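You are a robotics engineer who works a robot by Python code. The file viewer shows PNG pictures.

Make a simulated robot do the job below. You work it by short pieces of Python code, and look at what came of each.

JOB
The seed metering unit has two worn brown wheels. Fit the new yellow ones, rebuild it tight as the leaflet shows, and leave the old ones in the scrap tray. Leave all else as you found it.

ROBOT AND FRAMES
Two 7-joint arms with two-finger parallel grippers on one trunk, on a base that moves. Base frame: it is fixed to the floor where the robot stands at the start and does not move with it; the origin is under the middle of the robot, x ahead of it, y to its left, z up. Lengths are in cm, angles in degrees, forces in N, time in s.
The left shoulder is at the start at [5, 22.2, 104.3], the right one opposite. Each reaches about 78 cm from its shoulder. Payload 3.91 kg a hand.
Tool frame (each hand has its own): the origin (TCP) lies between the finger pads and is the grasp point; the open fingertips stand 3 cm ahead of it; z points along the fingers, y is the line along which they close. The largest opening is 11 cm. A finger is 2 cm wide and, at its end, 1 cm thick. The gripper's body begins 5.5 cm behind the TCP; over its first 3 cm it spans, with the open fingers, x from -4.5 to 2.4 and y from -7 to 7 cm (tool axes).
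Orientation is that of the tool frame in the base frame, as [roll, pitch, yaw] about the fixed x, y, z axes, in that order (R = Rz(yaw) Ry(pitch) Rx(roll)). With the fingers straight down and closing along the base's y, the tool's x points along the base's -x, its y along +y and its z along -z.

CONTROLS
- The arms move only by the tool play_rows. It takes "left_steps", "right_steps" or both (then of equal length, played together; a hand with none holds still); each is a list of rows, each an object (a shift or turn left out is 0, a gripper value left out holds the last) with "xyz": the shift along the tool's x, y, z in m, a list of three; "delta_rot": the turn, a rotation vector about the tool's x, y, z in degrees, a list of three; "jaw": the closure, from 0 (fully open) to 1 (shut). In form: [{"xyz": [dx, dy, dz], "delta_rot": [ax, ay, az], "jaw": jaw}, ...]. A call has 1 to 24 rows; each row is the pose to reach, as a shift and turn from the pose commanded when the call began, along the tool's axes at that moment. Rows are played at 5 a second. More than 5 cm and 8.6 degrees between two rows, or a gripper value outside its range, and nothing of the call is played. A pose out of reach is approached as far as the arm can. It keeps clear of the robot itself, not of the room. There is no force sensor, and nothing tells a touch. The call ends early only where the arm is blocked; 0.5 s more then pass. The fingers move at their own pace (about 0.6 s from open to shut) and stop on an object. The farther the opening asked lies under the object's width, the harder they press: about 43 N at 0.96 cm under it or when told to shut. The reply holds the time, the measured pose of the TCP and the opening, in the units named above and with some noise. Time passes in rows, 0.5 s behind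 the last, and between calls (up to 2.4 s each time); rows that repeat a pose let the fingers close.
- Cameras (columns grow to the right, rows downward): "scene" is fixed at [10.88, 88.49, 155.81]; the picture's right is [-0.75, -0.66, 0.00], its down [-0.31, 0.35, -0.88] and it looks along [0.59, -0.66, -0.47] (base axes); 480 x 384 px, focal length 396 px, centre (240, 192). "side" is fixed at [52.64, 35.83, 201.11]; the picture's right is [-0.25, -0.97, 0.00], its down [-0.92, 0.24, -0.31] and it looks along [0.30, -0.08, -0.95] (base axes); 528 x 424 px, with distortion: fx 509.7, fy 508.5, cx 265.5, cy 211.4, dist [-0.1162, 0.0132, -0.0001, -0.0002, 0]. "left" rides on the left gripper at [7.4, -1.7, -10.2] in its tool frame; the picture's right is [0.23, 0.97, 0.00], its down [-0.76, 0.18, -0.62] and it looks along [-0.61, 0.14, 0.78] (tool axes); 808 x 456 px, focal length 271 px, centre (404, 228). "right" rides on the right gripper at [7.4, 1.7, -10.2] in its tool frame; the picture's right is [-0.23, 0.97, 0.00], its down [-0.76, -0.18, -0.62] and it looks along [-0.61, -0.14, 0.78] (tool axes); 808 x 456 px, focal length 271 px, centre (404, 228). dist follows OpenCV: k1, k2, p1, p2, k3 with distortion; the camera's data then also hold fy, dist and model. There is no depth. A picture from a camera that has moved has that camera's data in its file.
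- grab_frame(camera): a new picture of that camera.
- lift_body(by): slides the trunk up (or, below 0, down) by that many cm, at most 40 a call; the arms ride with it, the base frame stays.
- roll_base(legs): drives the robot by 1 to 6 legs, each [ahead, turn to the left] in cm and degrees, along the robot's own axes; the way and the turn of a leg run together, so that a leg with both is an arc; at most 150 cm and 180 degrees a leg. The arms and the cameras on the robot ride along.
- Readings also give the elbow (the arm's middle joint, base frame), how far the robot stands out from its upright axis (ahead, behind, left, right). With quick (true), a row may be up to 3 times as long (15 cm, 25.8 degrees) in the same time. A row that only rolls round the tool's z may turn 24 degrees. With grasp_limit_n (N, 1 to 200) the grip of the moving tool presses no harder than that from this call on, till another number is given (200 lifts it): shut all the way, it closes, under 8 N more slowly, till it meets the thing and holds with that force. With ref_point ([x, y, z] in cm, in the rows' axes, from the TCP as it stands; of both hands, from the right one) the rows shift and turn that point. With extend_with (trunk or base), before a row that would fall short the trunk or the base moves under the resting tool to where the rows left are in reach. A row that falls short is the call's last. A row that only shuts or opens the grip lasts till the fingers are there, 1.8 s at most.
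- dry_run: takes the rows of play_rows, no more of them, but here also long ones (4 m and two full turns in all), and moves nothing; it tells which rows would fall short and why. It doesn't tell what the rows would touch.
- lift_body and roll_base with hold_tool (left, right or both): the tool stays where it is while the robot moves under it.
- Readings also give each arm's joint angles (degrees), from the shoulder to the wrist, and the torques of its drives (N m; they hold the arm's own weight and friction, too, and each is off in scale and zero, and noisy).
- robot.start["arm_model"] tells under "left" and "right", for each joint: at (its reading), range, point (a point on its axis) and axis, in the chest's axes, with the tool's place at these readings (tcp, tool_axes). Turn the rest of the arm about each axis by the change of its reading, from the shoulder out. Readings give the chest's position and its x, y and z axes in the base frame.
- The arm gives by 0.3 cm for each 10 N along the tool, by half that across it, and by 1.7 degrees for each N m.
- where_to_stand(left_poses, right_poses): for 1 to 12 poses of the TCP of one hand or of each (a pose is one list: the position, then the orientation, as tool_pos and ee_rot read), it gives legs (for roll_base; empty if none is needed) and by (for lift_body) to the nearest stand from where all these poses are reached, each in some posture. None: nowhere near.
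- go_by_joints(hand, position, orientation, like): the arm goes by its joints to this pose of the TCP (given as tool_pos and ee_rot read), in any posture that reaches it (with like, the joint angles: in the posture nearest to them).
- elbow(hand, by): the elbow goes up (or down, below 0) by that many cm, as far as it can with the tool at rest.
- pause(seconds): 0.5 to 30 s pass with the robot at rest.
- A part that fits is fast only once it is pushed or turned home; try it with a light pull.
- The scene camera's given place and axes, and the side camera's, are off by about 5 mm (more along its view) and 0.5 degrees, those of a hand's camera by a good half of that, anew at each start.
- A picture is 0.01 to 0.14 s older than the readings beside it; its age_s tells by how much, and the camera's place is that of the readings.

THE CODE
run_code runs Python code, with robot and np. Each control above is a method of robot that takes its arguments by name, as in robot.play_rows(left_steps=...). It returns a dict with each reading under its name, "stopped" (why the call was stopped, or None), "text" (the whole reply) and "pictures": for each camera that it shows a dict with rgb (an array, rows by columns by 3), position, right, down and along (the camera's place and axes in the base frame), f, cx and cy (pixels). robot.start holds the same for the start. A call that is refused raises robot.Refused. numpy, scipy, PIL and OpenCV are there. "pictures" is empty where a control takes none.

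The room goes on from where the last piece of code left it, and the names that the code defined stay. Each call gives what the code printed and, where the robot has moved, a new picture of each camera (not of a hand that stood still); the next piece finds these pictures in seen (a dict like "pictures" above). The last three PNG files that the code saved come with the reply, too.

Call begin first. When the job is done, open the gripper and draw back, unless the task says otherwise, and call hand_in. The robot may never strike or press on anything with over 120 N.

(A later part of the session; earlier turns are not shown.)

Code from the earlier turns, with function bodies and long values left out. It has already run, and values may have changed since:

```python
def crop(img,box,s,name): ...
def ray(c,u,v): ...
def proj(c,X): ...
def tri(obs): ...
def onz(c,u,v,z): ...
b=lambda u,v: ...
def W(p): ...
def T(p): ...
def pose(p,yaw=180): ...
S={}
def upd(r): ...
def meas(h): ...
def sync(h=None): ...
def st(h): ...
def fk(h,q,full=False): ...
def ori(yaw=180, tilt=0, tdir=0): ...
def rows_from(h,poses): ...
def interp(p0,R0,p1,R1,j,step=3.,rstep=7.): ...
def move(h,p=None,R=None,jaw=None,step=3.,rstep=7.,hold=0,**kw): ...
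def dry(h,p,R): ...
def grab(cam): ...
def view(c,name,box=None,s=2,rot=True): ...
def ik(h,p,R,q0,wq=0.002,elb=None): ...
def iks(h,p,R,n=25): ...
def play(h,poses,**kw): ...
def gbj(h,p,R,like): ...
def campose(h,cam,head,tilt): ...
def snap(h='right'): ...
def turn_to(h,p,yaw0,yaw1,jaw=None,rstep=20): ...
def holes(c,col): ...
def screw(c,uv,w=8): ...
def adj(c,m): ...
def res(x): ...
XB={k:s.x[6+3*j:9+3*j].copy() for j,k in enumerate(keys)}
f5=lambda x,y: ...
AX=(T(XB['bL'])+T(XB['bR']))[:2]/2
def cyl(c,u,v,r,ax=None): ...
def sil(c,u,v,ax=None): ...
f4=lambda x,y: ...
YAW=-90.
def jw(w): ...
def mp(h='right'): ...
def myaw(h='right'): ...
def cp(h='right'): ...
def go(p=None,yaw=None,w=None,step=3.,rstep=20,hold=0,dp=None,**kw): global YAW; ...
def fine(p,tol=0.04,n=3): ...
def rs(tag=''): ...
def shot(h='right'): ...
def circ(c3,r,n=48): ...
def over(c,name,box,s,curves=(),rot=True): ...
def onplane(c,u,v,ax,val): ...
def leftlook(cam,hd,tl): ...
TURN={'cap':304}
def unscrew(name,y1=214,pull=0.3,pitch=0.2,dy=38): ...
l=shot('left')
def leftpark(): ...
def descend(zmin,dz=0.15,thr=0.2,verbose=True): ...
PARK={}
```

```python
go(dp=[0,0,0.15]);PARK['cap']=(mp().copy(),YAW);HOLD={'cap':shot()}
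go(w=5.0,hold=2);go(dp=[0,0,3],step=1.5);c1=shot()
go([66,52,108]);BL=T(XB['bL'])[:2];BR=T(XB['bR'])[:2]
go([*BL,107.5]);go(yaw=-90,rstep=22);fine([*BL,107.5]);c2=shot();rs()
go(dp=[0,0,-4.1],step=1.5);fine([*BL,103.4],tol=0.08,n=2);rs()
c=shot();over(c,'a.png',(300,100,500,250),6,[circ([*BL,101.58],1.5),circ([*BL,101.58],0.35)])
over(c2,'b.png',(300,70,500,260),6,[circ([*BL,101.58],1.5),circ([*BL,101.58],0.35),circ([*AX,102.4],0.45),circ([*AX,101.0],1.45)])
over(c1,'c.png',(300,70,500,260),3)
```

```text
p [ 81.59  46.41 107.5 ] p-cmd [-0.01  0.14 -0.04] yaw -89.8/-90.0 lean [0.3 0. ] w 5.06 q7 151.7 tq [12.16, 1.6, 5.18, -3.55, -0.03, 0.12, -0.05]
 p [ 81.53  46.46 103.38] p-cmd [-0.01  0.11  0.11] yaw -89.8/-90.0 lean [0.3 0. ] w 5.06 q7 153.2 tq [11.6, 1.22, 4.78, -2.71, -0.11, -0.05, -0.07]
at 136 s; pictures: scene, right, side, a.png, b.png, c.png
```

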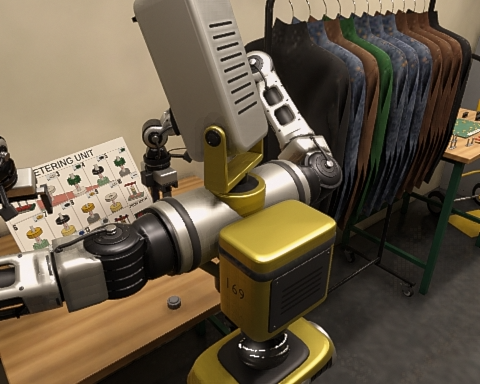

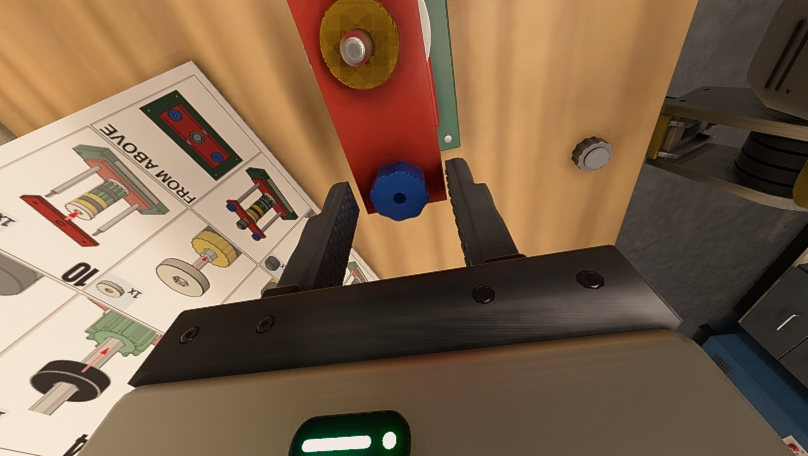

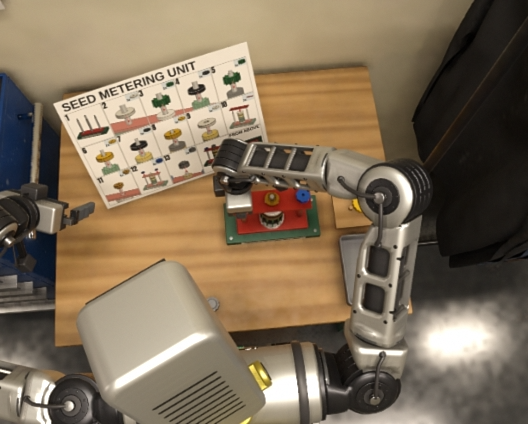

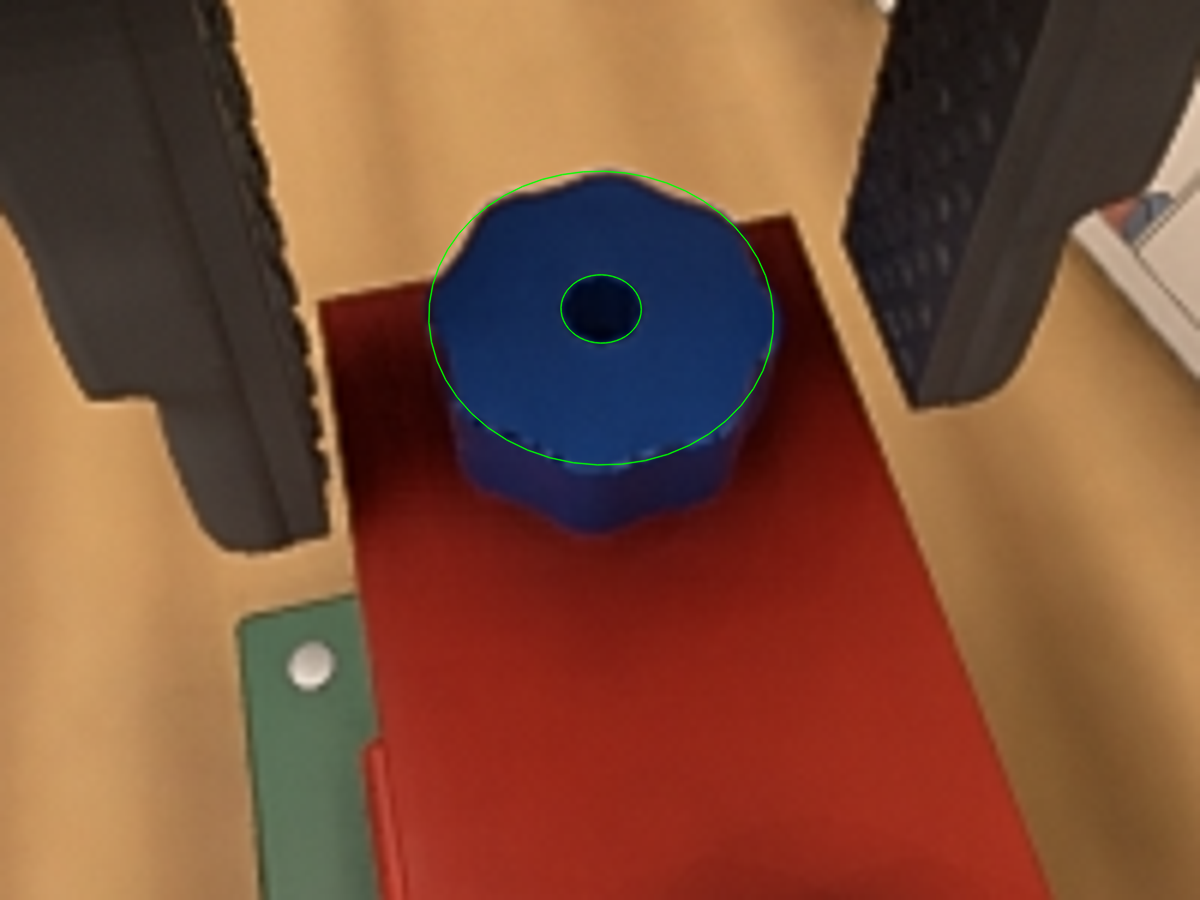

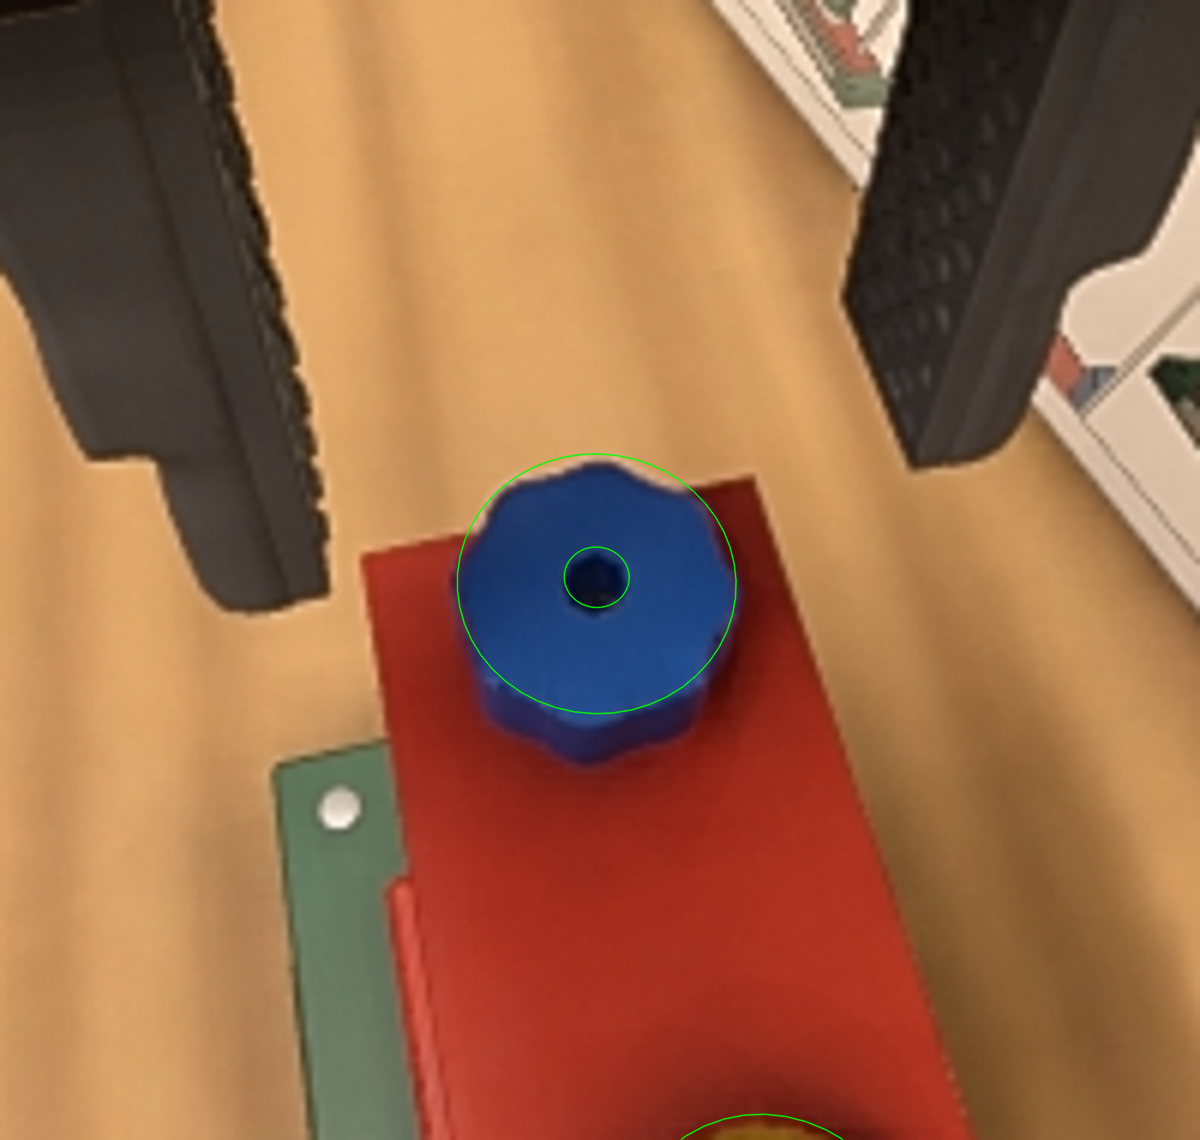

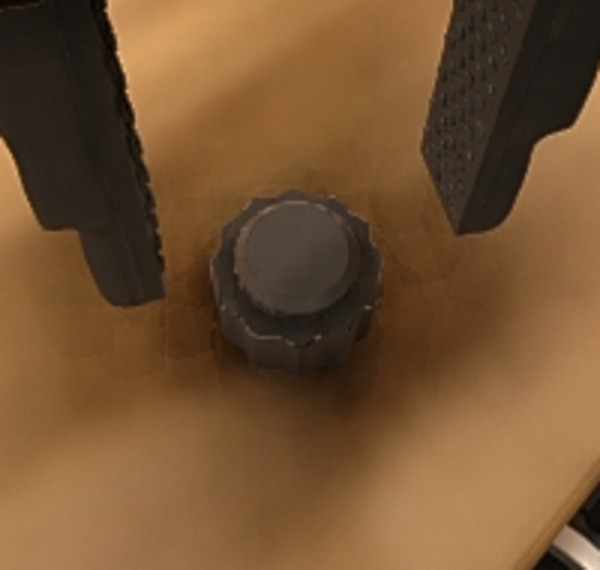

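```python
NUT0={'L':c}
go(yaw=-80.5);go(w=0,grasp_limit_n=25);rs('grip');TURN['L']=0
for k in range(6):
    go(yaw=YAW+3);TURN['L']+=3;rs()
def unscrew(name,y1=214,pull=0.25,dy=38):
    e0=(mp()-cp())[2];go(dp=[0,0,pull+e0]);free=False
    while YAW<y1-1:
        d=min(dy,y1-YAW);go(yaw=YAW+d,rstep=13);TURN[name]+=d
        e=(mp()-cp())[2];print(' turn',TURN[name],'p',mp(),'e',mp()-cp(),'t7',S['right_joint torques'][6],'t1',S['right_joint torques'][0],'w',S['right_width'])
        if e>-0.1:
            go(dp=[0,0,0.2],hold=1);e=(mp()-cp())[2];print('   lift',mp(),round(e,2))
            if e>-0.15:
                go(dp=[0,0,0.25],hold=1);e=(mp()-cp())[2];print('   lift',mp(),round(e,2))
                if e>-0.15: free=True;break
                go(dp=[0,0,-0.2])
    return free
print(unscrew('L'))
c=shot();over(c,'a.png',(300,100,500,250),5)
```

```text
grip p [ 81.55  46.32 103.4 ] p-cmd [ 0.01 -0.02  0.13] yaw -80.4/-80.5 lean [-0. -0.] w 2.9 q7 144.7 tq [12.75, 1.65, 4.98, -3.83, -0.62, -0.25, -0.07]
 p [ 81.55  46.32 103.4 ] p-cmd [ 0.01 -0.02  0.13] yaw -78.0/-77.5 lean [0.1 0. ] w 2.9 q7 142.5 tq [13.01, 2.05, 5.68, -4.12, -0.7, -0.2, -0.17]
 p [ 81.55  46.33 103.4 ] p-cmd [ 0.01 -0.01  0.13] yaw -75.2/-74.5 lean [-0.1 -0. ] w 2.9 q7 139.9 tq [12.76, 1.98, 5.32, -4.07, -0.6, -0.24, -0.11]
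 p [ 81.54  46.33 103.4 ] p-cmd [-0.   -0.02  0.13] yaw -71.7/-71.5 lean [0. 0.] w 2.9 q7 136.8 tq [13.02, 2.24, 5.95, -4.22, -0.64, -0.14, -0.22]
 p [ 81.54  46.33 103.4 ] p-cmd [-0.   -0.02  0.13] yaw -68.9/-68.5 lean [ 0.  -0.1] w 2.9 q7 134.4 tq [12.39, 2.08, 5.65, -3.63, -0.81, -0.2, -0.17]
 p [ 81.53  46.33 103.4 ] p-cmd [-0.01 -0.02  0.13] yaw -66.2/-65.5 lean [-0.1 -0. ] w 2.9 q7 131.9 tq [12.39, 0.99, 5.69, -3.22, -0.42, -0.43, -0.18]
 p [ 81.53  46.33 103.4 ] p-cmd [-0.01 -0.02  0.13] yaw -63.1/-62.5 lean [0. 0.] w 2.9 q7 129.2 tq [11.92, 1.29, 6.03, -3.26, -0.37, -0.37, -0.16]
 turn 56 p [ 81.51  46.27 103.43] e [-0.03 -0.07 -0.22] t7 -0.11 t1 16.35 w 2.9
 turn 94 p [ 81.47  46.29 103.47] e [-0.06 -0.06 -0.18] t7 -0.12 t1 15.75 w 2.9
 turn 132 p [ 81.48  46.24 103.48] e [-0.06 -0.11 -0.17] t7 -0.04 t1 15.6 w 2.9
 turn 170 p [ 81.59  46.27 103.41] e [ 0.05 -0.08 -0.24] t7 -0.04 t1 14.83 w 2.89
 turn 208 p [ 81.64  46.28 103.43] e [ 0.1  -0.06 -0.22] t7 -0.1 t1 15.38 w 2.89
 turn 246 p [ 81.59  46.34 103.4 ] e [ 0.05 -0.01 -0.25] t7 -0.01 t1 15.35 w 2.89
 turn 284 p [ 81.57  46.37 103.41] e [ 0.03  0.03 -0.24] t7 -0.06 t1 15.08 w 2.89
 turn 294.5 p [ 81.58  46.39 103.42] e [ 0.04  0.04 -0.23] t7 -0.12 t1 15.19 w 2.89
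False
at 148 s; pictures: scene, right, side, a.png
```

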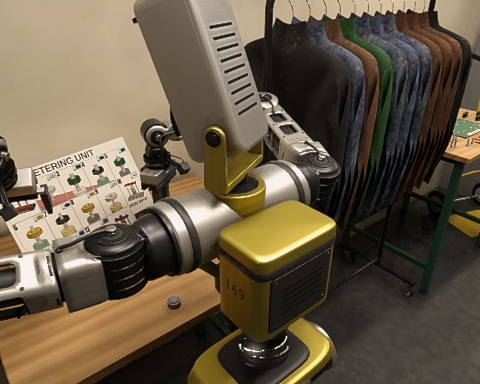

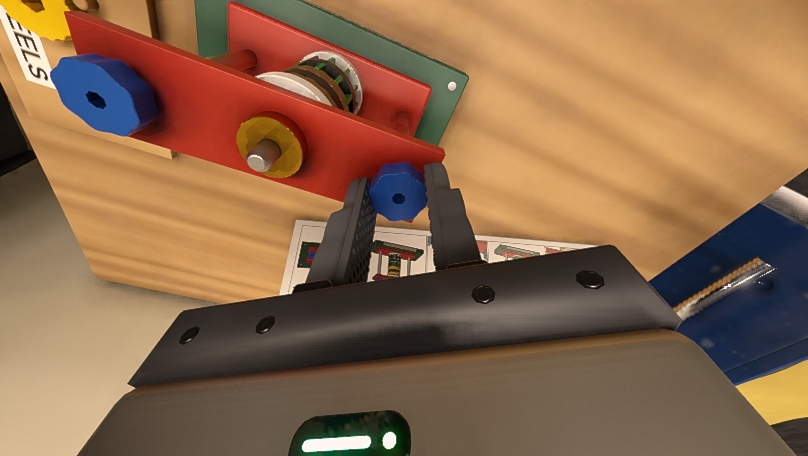

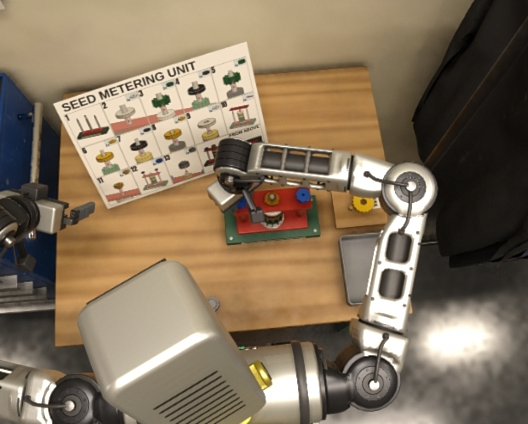

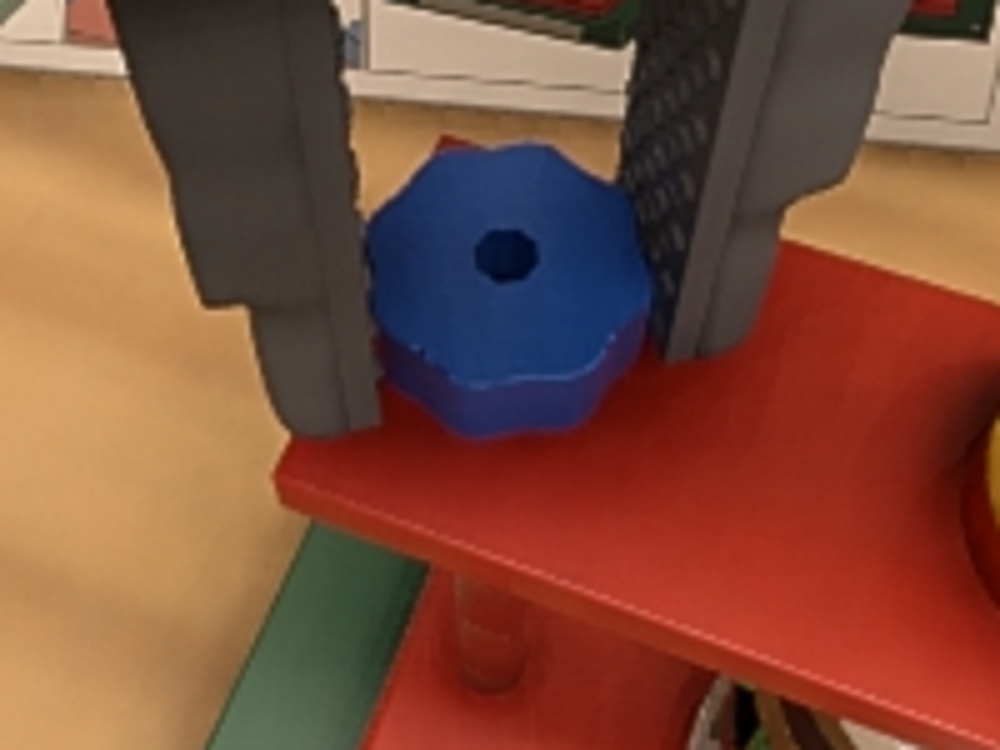

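```python
def rewind(dy,w=4.6,dz=-0.2):
    go(dp=[0,0,dz]);go(w=w,hold=2);go(yaw=YAW+dy,rstep=22)
rewind(-270);rs();go(w=0,grasp_limit_n=25);rs('grip')
print(unscrew('L',dy=25))
c=shot();over(c,'a.png',(300,100,500,250),5)
```

```text
p [ 81.59  46.48 103.51] p-cmd [0.05 0.13 0.06] yaw -56.0/-56.0 lean [-0.1  0.4] w 4.58 q7 122.7 tq [12.52, 0.32, 5.7, -2.53, -0.23, 0.05, 0.07]
grip p [ 81.51  46.37 103.48] p-cmd [-0.03  0.02  0.03] yaw -56.1/-56.0 lean [-0.2  0.2] w 2.89 q7 122.8 tq [12.57, 1.82, 5.38, -3.48, -0.66, -0.41, -0.02]
 turn 319.5 p [ 81.5   46.33 103.49] e [-0.04 -0.01 -0.24] t7 -0.06 t1 15.24 w 2.89
 turn 344.5 p [ 81.41  46.19 103.6 ] e [-0.13 -0.16 -0.13] t7 -0.1 t1 14.65 w 2.89
 turn 369.5 p [ 81.42  46.15 103.61] e [-0.12 -0.2  -0.12] t7 -0.05 t1 14.55 w 2.89
 turn 394.5 p [ 81.46  46.27 103.47] e [-0.08 -0.08 -0.26] t7 -0.09 t1 14.78 w 2.89
 turn 419.5 p [ 81.48  46.25 103.48] e [-0.06 -0.1  -0.25] t7 -0.08 t1 14.79 w 2.89
 turn 444.5 p [ 81.54  46.07 103.55] e [ 0.   -0.28 -0.18] t7 -0.06 t1 14.74 w 2.89
 turn 469.5 p [ 81.58  46.07 103.56] e [ 0.04 -0.27 -0.17] t7 -0.08 t1 13.89 w 2.89
 turn 494.5 p [ 81.6   46.27 103.67] e [ 0.06 -0.08 -0.06] t7 -0.12 t1 14.78 w 2.89
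   lift [ 81.6   46.28 103.67] -0.26
 turn 519.5 p [ 81.61  46.31 103.68] e [ 0.07 -0.04 -0.25] t7 -0.11 t1 17.26 w 2.85
 turn 544.5 p [ 81.63  46.39 103.47] e [ 0.09  0.05 -0.46] t7 -0.07 t1 18.05 w 2.85
 turn 564.5 p [ 81.62  46.41 103.48] e [ 0.08  0.07 -0.45] t7 -0.06 t1 17.61 w 2.85
False
at 162 s; pictures: scene, side, a.png
```

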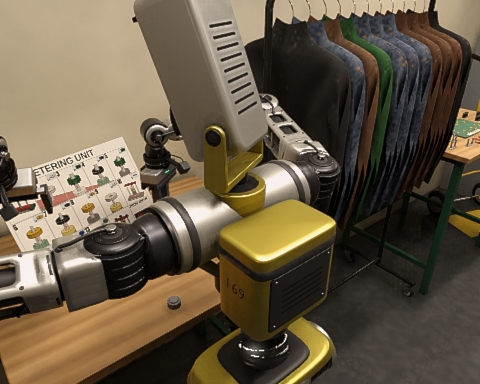

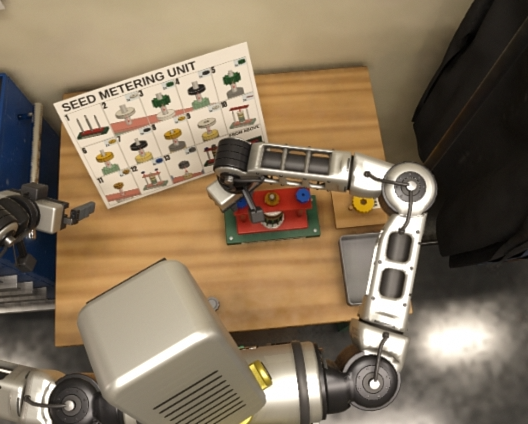

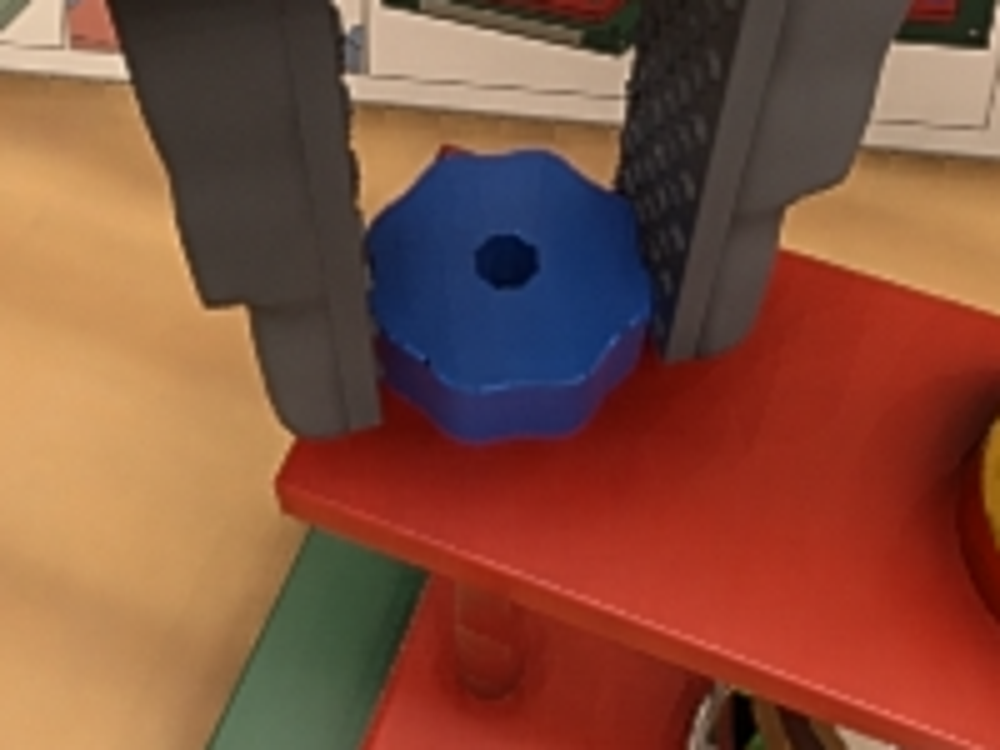

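```python
rewind(-270,dz=-0.4);rs()
p,R=campose('left',[68,70,105],-62,46);print(p,ik('left',p,R,S['left_joint angles']))
move('left',[80,70,110],ori(135,35,-45));leftlook([68,70,105],-62,46);st('left')
l=shot('left');uv=proj(l,W([81.5,42,100.5]))[0].astype(int);over(l,'b.png',(uv[0]-60,uv[1]-40,uv[0]+60,uv[1]+40),12,[circ([*BL,101.58],1.5),circ([*BR,101.58],1.5)])
```

```text
p [ 81.65  46.49 103.49] p-cmd [ 0.11  0.14 -0.04] yaw -56.3/-56.0 lean [0.4 0. ] w 4.56 q7 123.7 tq [12.75, 1.63, 5.39, -2.39, -0.1, -0.01, -0.06]
[ 75.36  59.78 103.24] (array([  70.57,   62.76,  -74.7 ,  138.74, -108.83,   50.42, -164.05]), np.float64(0.0007170978661043638), array([ 59.26,  98.94, 114.09]))
left T[ 75.42  60.05 103.22] rot[179.5  46.1 117.6] w 10.99 q [67.2, 62.8, -73.3, 138.4, -110.5, 50.1, -165.2] tq [7.6, 2.57, 4.86, 0.51, -0.05, -0.77, 0.06] stop None err[ 0.06  0.27 -0.02]
at 170 s; pictures: scene, right, left, side, b.png
```

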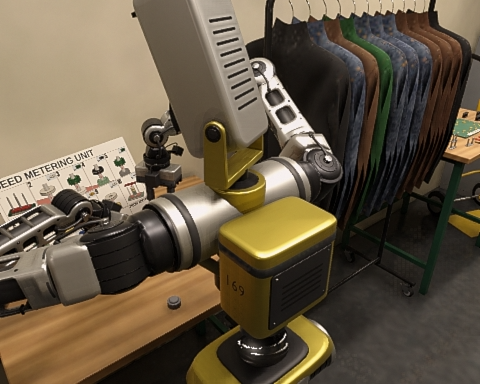

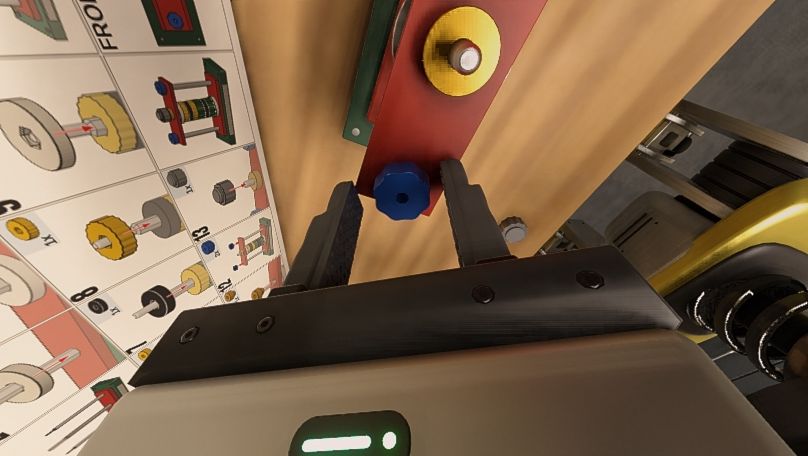

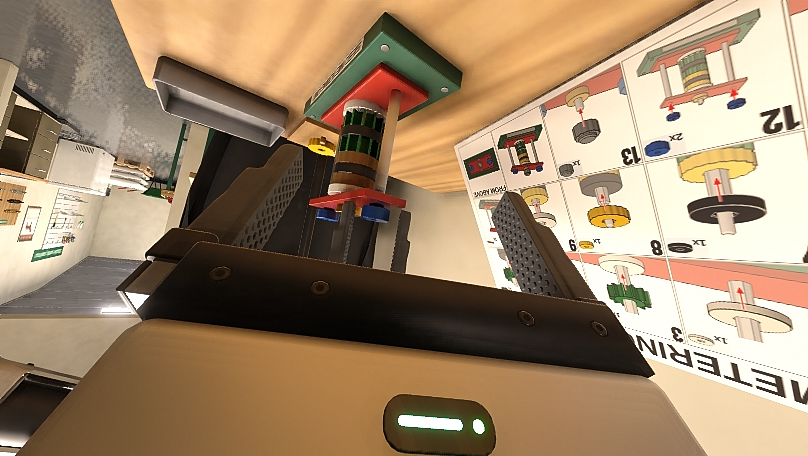

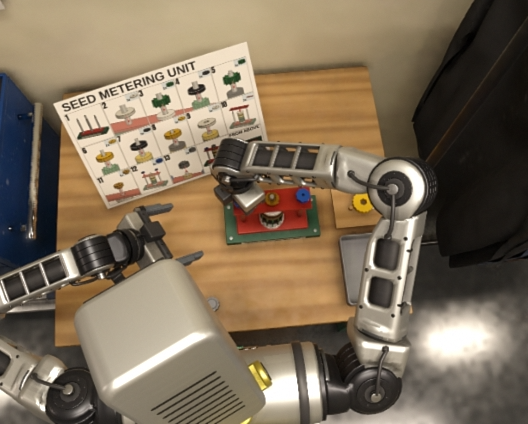

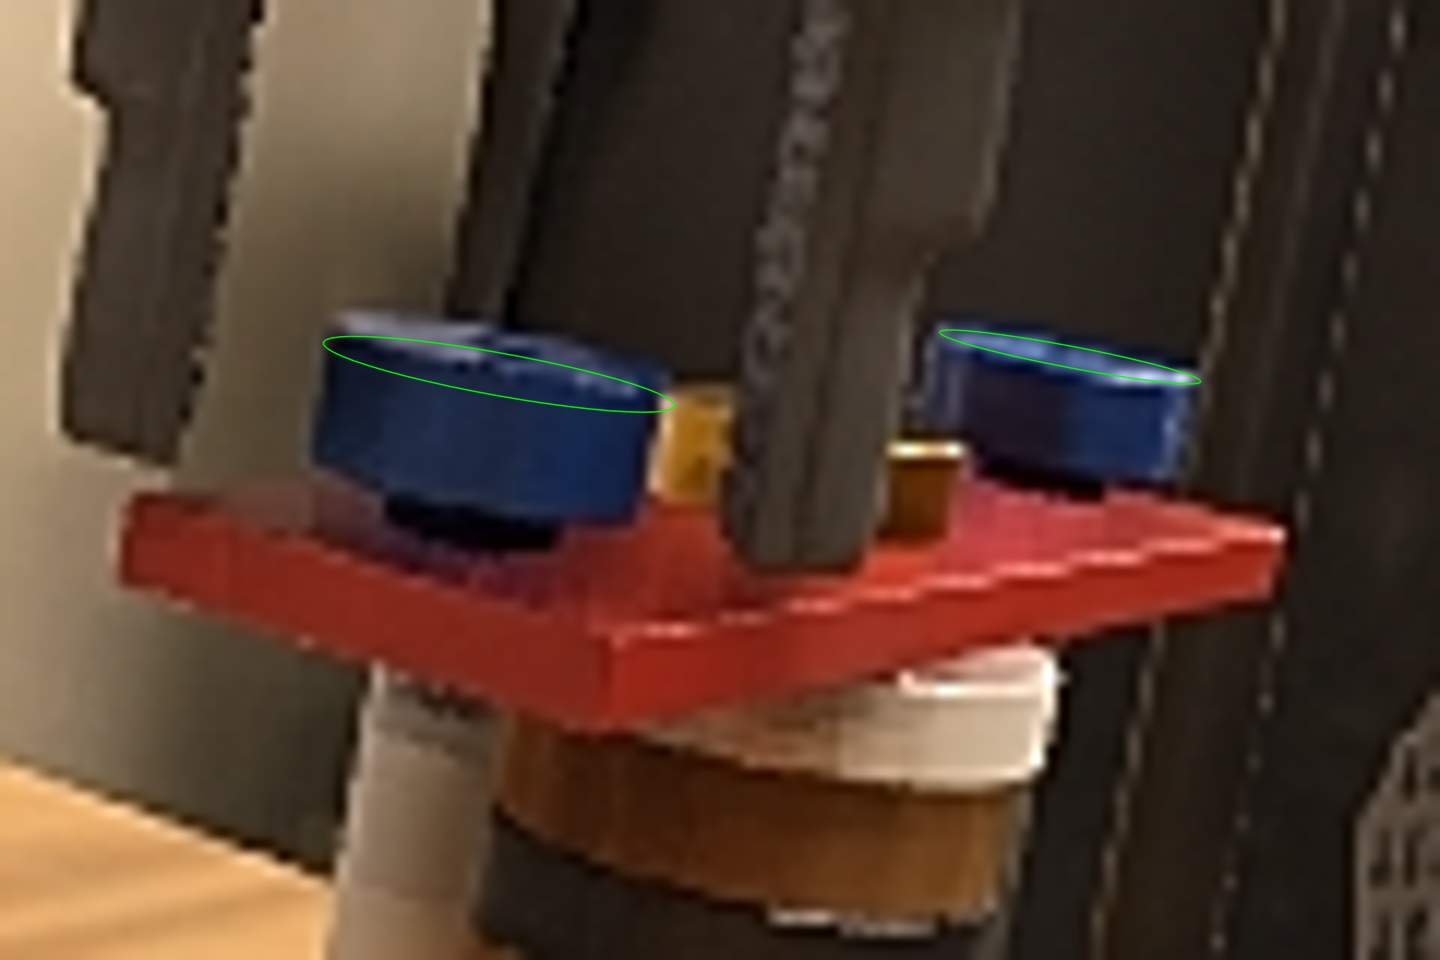

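```python
def lview(pt,name,hw=60,hh=40,s=10,curves=()):
    l=shot('left');uv=proj(l,W(pt))[0].astype(int);over(l,name,(uv[0]-hw,uv[1]-hh,uv[0]+hw,uv[1]+hh),s,curves);return l
go(dp=[-0.05,-0.03,0]);go(w=0,grasp_limit_n=25);rs('grip')
fr=unscrew('L',dy=30);print(fr)
l=lview([81.5,42,100.5],'b.png',curves=[circ([*BL,101.58],1.5),circ([*BR,101.58],1.5)])
```

```text
grip p [ 81.53  46.42 103.56] p-cmd [0.05 0.1  0.03] yaw -55.9/-56.0 lean [0.2 0. ] w 2.86 q7 124.0 tq [12.98, 1.06, 5.74, -3.05, -0.35, -0.47, 0.01]
 turn 594.5 p [ 81.5   46.38 103.58] e [ 0.01  0.07 -0.23] t7 -0.08 t1 14.6 w 2.86
 turn 624.5 p [ 81.4   46.21 103.65] e [-0.09 -0.11 -0.16] t7 -0.09 t1 15.0 w 2.86
 turn 654.5 p [ 81.42  46.17 103.66] e [-0.07 -0.15 -0.15] t7 -0.09 t1 14.49 w 2.86
 turn 684.5 p [ 81.48  46.32 103.69] e [-0.01  0.   -0.12] t7 -0.03 t1 13.9 w 2.86
 turn 714.5 p [ 81.52  46.32 103.7 ] e [ 0.03  0.   -0.11] t7 -0.14 t1 14.48 w 2.86
 turn 744.5 p [ 81.63  46.24 103.66] e [ 0.14 -0.07 -0.15] t7 -0.01 t1 15.03 w 2.86
 turn 774.5 p [ 81.66  46.28 103.67] e [ 0.17 -0.04 -0.14] t7 -0.05 t1 14.45 w 2.86
 turn 804.5 p [ 81.5   46.25 103.7 ] e [ 0.01 -0.06 -0.11] t7 -0.08 t1 14.22 w 2.86
 turn 834.5 p [ 81.49  46.29 103.71] e [ 0.   -0.02 -0.1 ] t7 -0.14 t1 12.98 w 2.86
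False
at 180 s; pictures: scene, right, side, b.png
```

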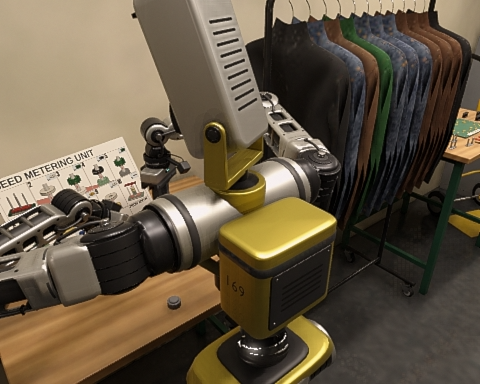

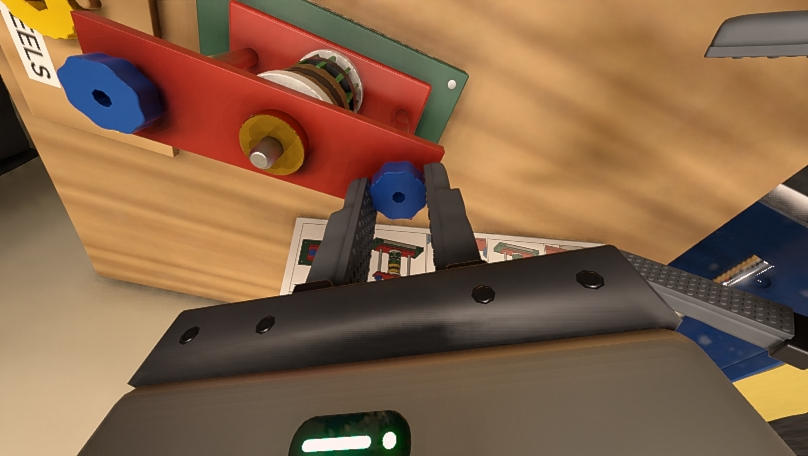

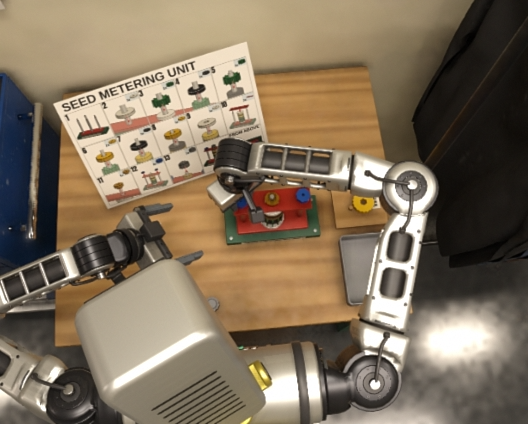

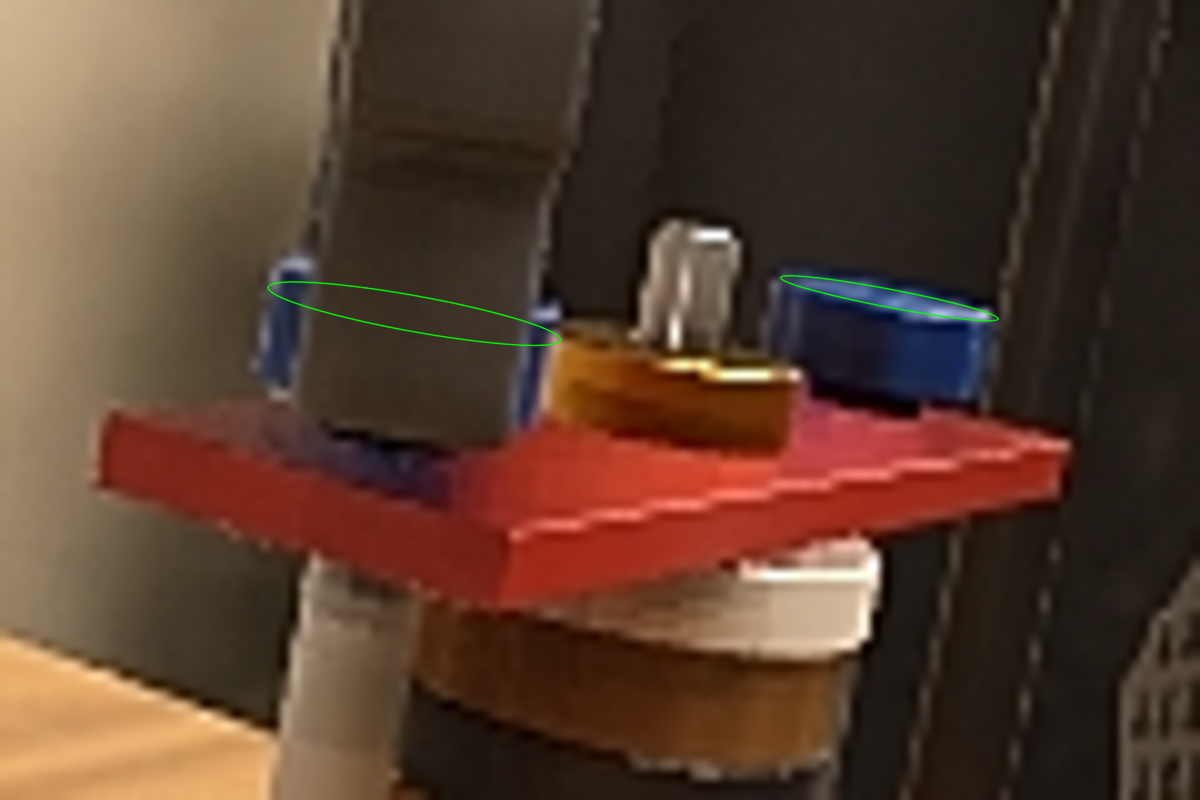

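```python
def trylift(n=4,dz=0.15,lim=-0.38):
    tot=0
    for k in range(n):
        go(dp=[0,0,dz],hold=1);tot+=dz;e=(mp()-cp())[2];print('  lift',mp(),round(e,2),S['right_joint torques'][0])
        if e<lim: go(dp=[0,0,-tot]);return False
    return True
fr=trylift();print(fr)
if not fr:
    rewind(-270,dz=-0.05);go(w=0,grasp_limit_n=25);rs('grip');fr=unscrew('L',dy=30);print(fr)
l=lview([81.5,42,100.5],'b.png',curves=[circ([*BL,101.58],1.5),circ([*BR,101.58],1.5)])
```

```text
lift [ 81.49  46.29 103.71] -0.25 16.12
  lift [ 81.5   46.28 103.71] -0.4 16.9
False
grip p [ 81.48  46.39 103.77] p-cmd [-0.01  0.07  0.01] yaw -56.3/-56.0 lean [0.2 0.1] w 2.85 q7 124.5 tq [13.04, 1.25, 5.97, -1.95, -0.23, -0.1, 0.03]
 turn 864.5 p [ 81.47  46.35 103.78] e [-0.02  0.03 -0.24] t7 -0.04 t1 15.87 w 2.85
 turn 894.5 p [ 81.42  46.24 103.87] e [-0.07 -0.08 -0.15] t7 -0.06 t1 15.79 w 2.84
 turn 924.5 p [ 81.44  46.19 103.88] e [-0.05 -0.12 -0.14] t7 -0.11 t1 16.34 w 2.84
 turn 954.5 p [ 81.47  46.2  103.79] e [-0.02 -0.12 -0.23] t7 -0.09 t1 16.17 w 2.84
 turn 984.5 p [ 81.52  46.19 103.8 ] e [ 0.03 -0.12 -0.22] t7 -0.06 t1 14.74 w 2.84
 turn 1014.5 p [ 81.72  46.23 103.92] e [ 0.23 -0.09 -0.1 ] t7 -0.11 t1 15.79 w 2.84
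   lift [ 81.72  46.23 103.92] -0.3
 turn 1044.5 p [ 81.74  46.25 103.94] e [ 0.25 -0.07 -0.28] t7 -0.07 t1 16.4 w 2.84
 turn 1074.5 p [ 81.67  46.28 103.84] e [ 0.18 -0.04 -0.38] t7 -0.09 t1 17.75 w 2.84
 turn 1104.5 p [ 81.66  46.32 103.85] e [ 0.17  0.   -0.37] t7 -0.08 t1 17.56 w 2.84
False
at 196 s; pictures: scene, side, b.png
```

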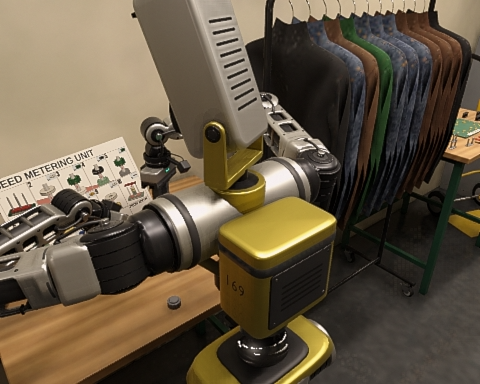

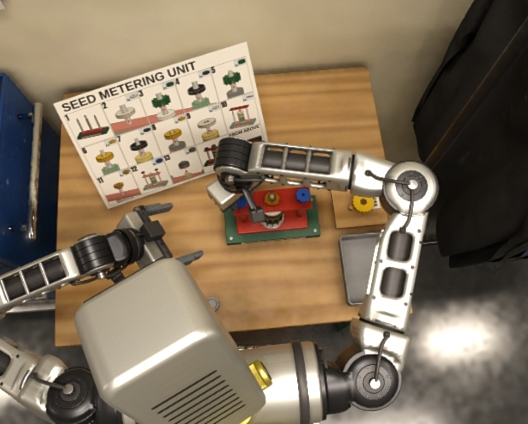

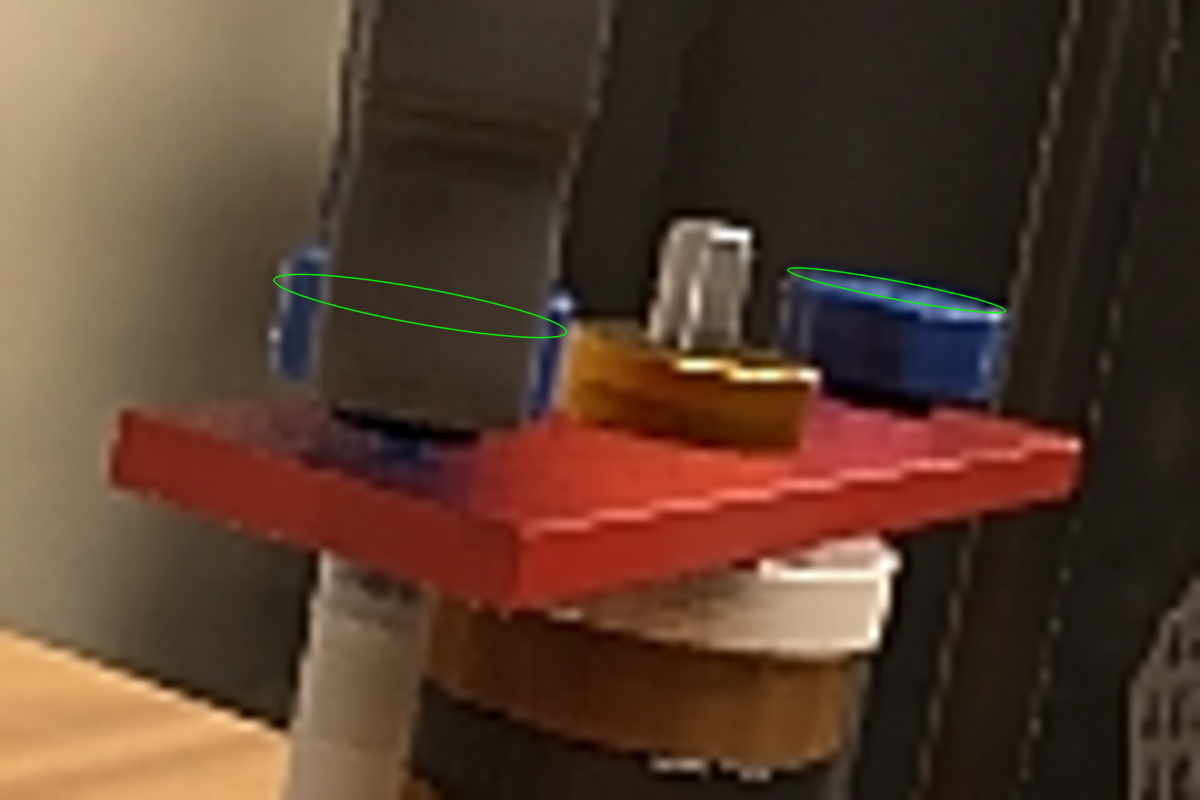

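```python
def strokes(name,z0,n=2):
    for k in range(n):
        zt=z0+TURN[name]/3600.
        e=(mp()-cp())[2];go(dp=[0,0,e]);go(w=4.6,hold=2);go(dp=[0,0,zt-mp()[2]]);go(yaw=YAW-270,rstep=22)
        go(w=0,grasp_limit_n=25);rs('grip')
        if unscrew(name,dy=30): return True
    return False
fr=strokes('L',103.4);print(fr)
l=lview([81.5,42,100.5],'b.png',curves=[circ([*BL,101.58],1.5),circ([*BR,101.58],1.5)])
```

```text
grip p [ 81.48  46.33 103.76] p-cmd [-0.01  0.01  0.02] yaw -56.2/-56.0 lean [ 0.1 -0. ] w 2.85 q7 124.8 tq [12.37, 1.37, 5.47, -2.25, -0.08, 0.06, -0.09]
 turn 1134.5 p [ 81.5   46.37 103.72] e [ 0.01  0.06 -0.29] t7 -0.14 t1 16.21 w 2.85
 turn 1164.5 p [ 81.5   46.33 103.73] e [ 0.01  0.02 -0.28] t7 -0.11 t1 16.45 w 2.85
 turn 1194.5 p [ 81.59  46.28 103.68] e [ 0.1  -0.04 -0.33] t7 -0.11 t1 15.6 w 2.85
 turn 1224.5 p [ 81.62  46.25 103.69] e [ 0.13 -0.06 -0.32] t7 -0.09 t1 16.12 w 2.85
 turn 1254.5 p [ 81.52  46.16 103.77] e [ 0.04 -0.15 -0.24] t7 -0.02 t1 16.16 w 2.85
 turn 1284.5 p [ 81.56  46.19 103.78] e [ 0.07 -0.12 -0.23] t7 -0.08 t1 16.06 w 2.85
 turn 1314.5 p [ 81.57  46.21 103.78] e [ 0.08 -0.1  -0.23] t7 -0.06 t1 16.16 w 2.85
 turn 1344.5 p [ 81.57  46.25 103.79] e [ 0.08 -0.06 -0.22] t7 -0.13 t1 15.23 w 2.85
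 turn 1374.5 p [ 81.62  46.22 103.88] e [ 0.13 -0.1  -0.13] t7 -0.06 t1 15.23 w 2.85
grip p [ 81.63  46.33 103.8 ] p-cmd [0.14 0.02 0.06] yaw -56.0/-56.0 lean [ 0.  -0.2] w 2.84 q7 125.5 tq [13.24, 0.77, 6.06, -2.46, -0.36, -0.43, 0.03]
 turn 1404.5 p [ 81.6   46.31 103.82] e [ 0.11 -0.01 -0.23] t7 -0.11 t1 15.94 w 2.84
 turn 1434.5 p [ 81.48  46.26 103.79] e [-0.01 -0.06 -0.26] t7 -0.12 t1 16.22 w 2.84
 turn 1464.5 p [ 81.59  46.31 104.11] e [ 0.1  -0.01  0.06] t7 -0.08 t1 14.04 w 2.84
   lift [ 81.51  46.43 104.49] 0.24
   lift [ 81.59  46.36 104.61] 0.11
True
at 222 s; pictures: scene, right, side, b.png
```

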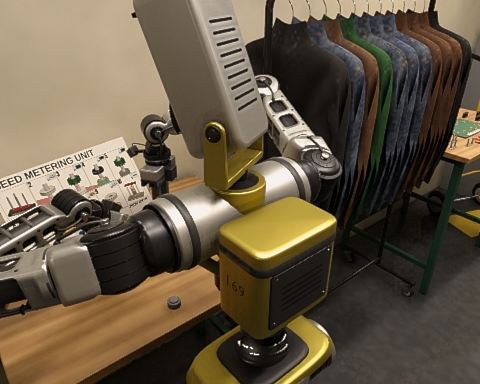

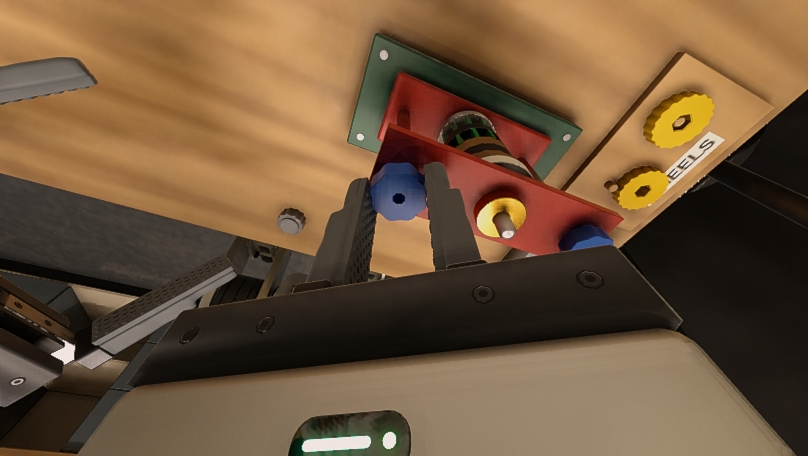

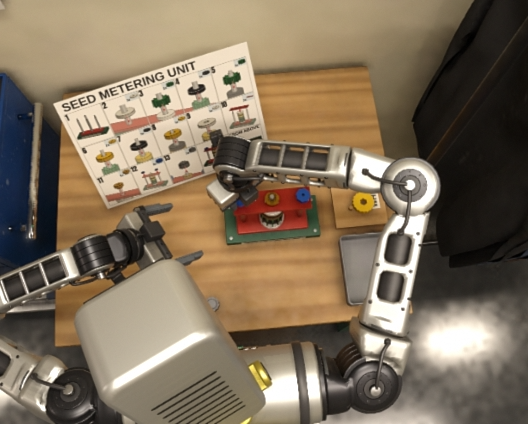

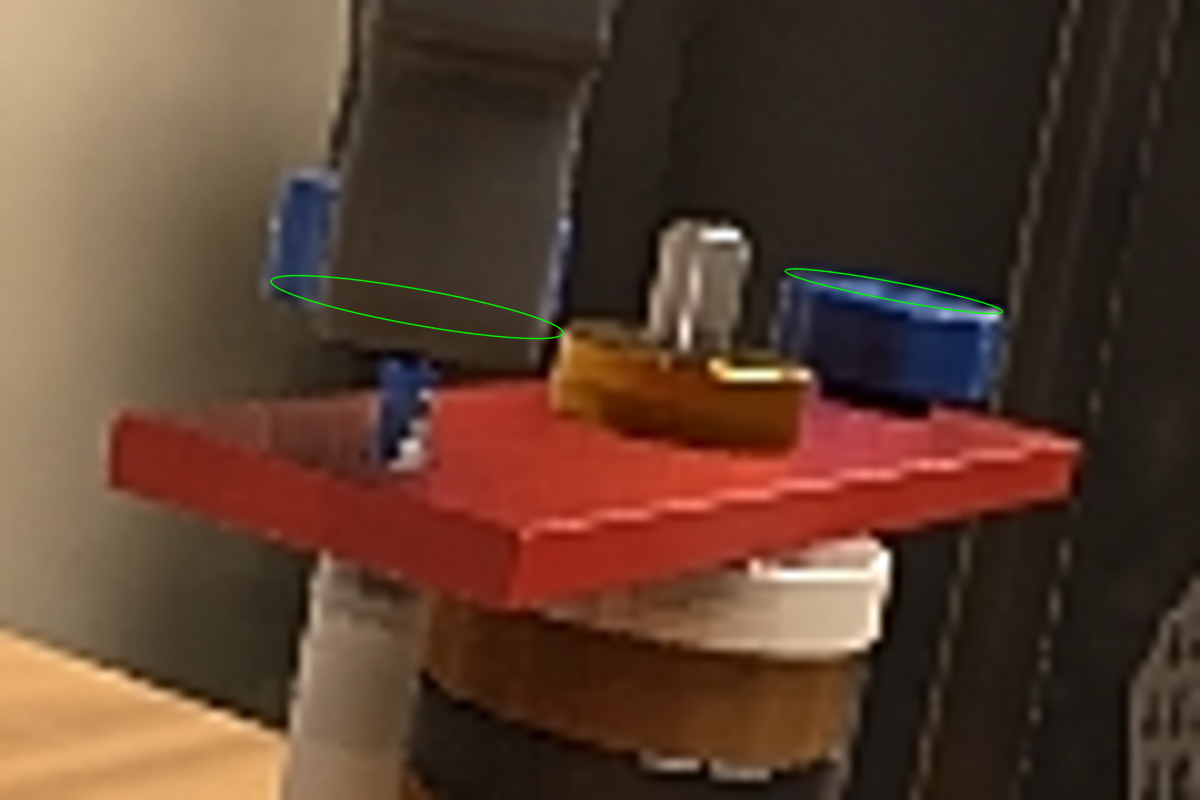

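```python
go(dp=[0,0,2.5],step=0.8);l=lview([81.5,42,101],'b.png');HOLD['L']=shot()
leftpark()
def park(name,uv,yaw,zc,w,zt=108):
    go([*cp()[:2],zt]);go(yaw=yaw,rstep=22);go([*uv,zt]);go([*uv,zc+2.5]);go([*uv,zc+0.6],step=1)
    ok=descend(zc-0.8)
    if not ok: raise RuntimeError('no contact')
    go(dp=[0,0,0.15]);PARK[name]=(mp().copy(),YAW);HOLD[name]=shot()
    go(w=w,hold=2);go(dp=[0,0,3],step=1.5);c=shot();go([*uv,zt]);return c
c1=park('L',(70,59),150,88.1,4.8);over(c1,'c.png',(300,70,500,260),3)
go([*BR,108]);go(yaw=-80,rstep=22);fine([*BR,107.5]);rs();print(T(S['right_elbow']))
go(dp=[0,0,-4.1],step=1.5);fine([*BR,103.4],tol=0.08,n=2);rs()
c=shot();over(c,'a.png',(300,100,500,250),6,[circ([*BR,101.58],1.5),circ([*BR,101.58],0.35)])
```

```text
contact at [70.08 58.98 88.24] e 0.22 [88.92 88.61 88.51 88.35 88.22 88.24 88.24]
 p [ 81.39  33.1  107.49] p-cmd [-0.07  0.09 -0.03] yaw -79.9/-80.0 lean [0.1 0.1] w 4.73 q7 137.7 tq [11.67, -1.52, 6.67, -1.98, -0.1, 0.11, -0.08]
[ 65.08   9.9  131.04]
 p [ 81.43  33.38 103.4 ] p-cmd [-0.01  0.25 -0.13] yaw -79.9/-80.0 lean [0.1 0.1] w 4.73 q7 139.5 tq [11.88, -2.05, 6.34, -1.67, -0.02, 0.17, -0.1]
at 248 s; pictures: scene, right, left, side, b.png, c.png, a.png
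```

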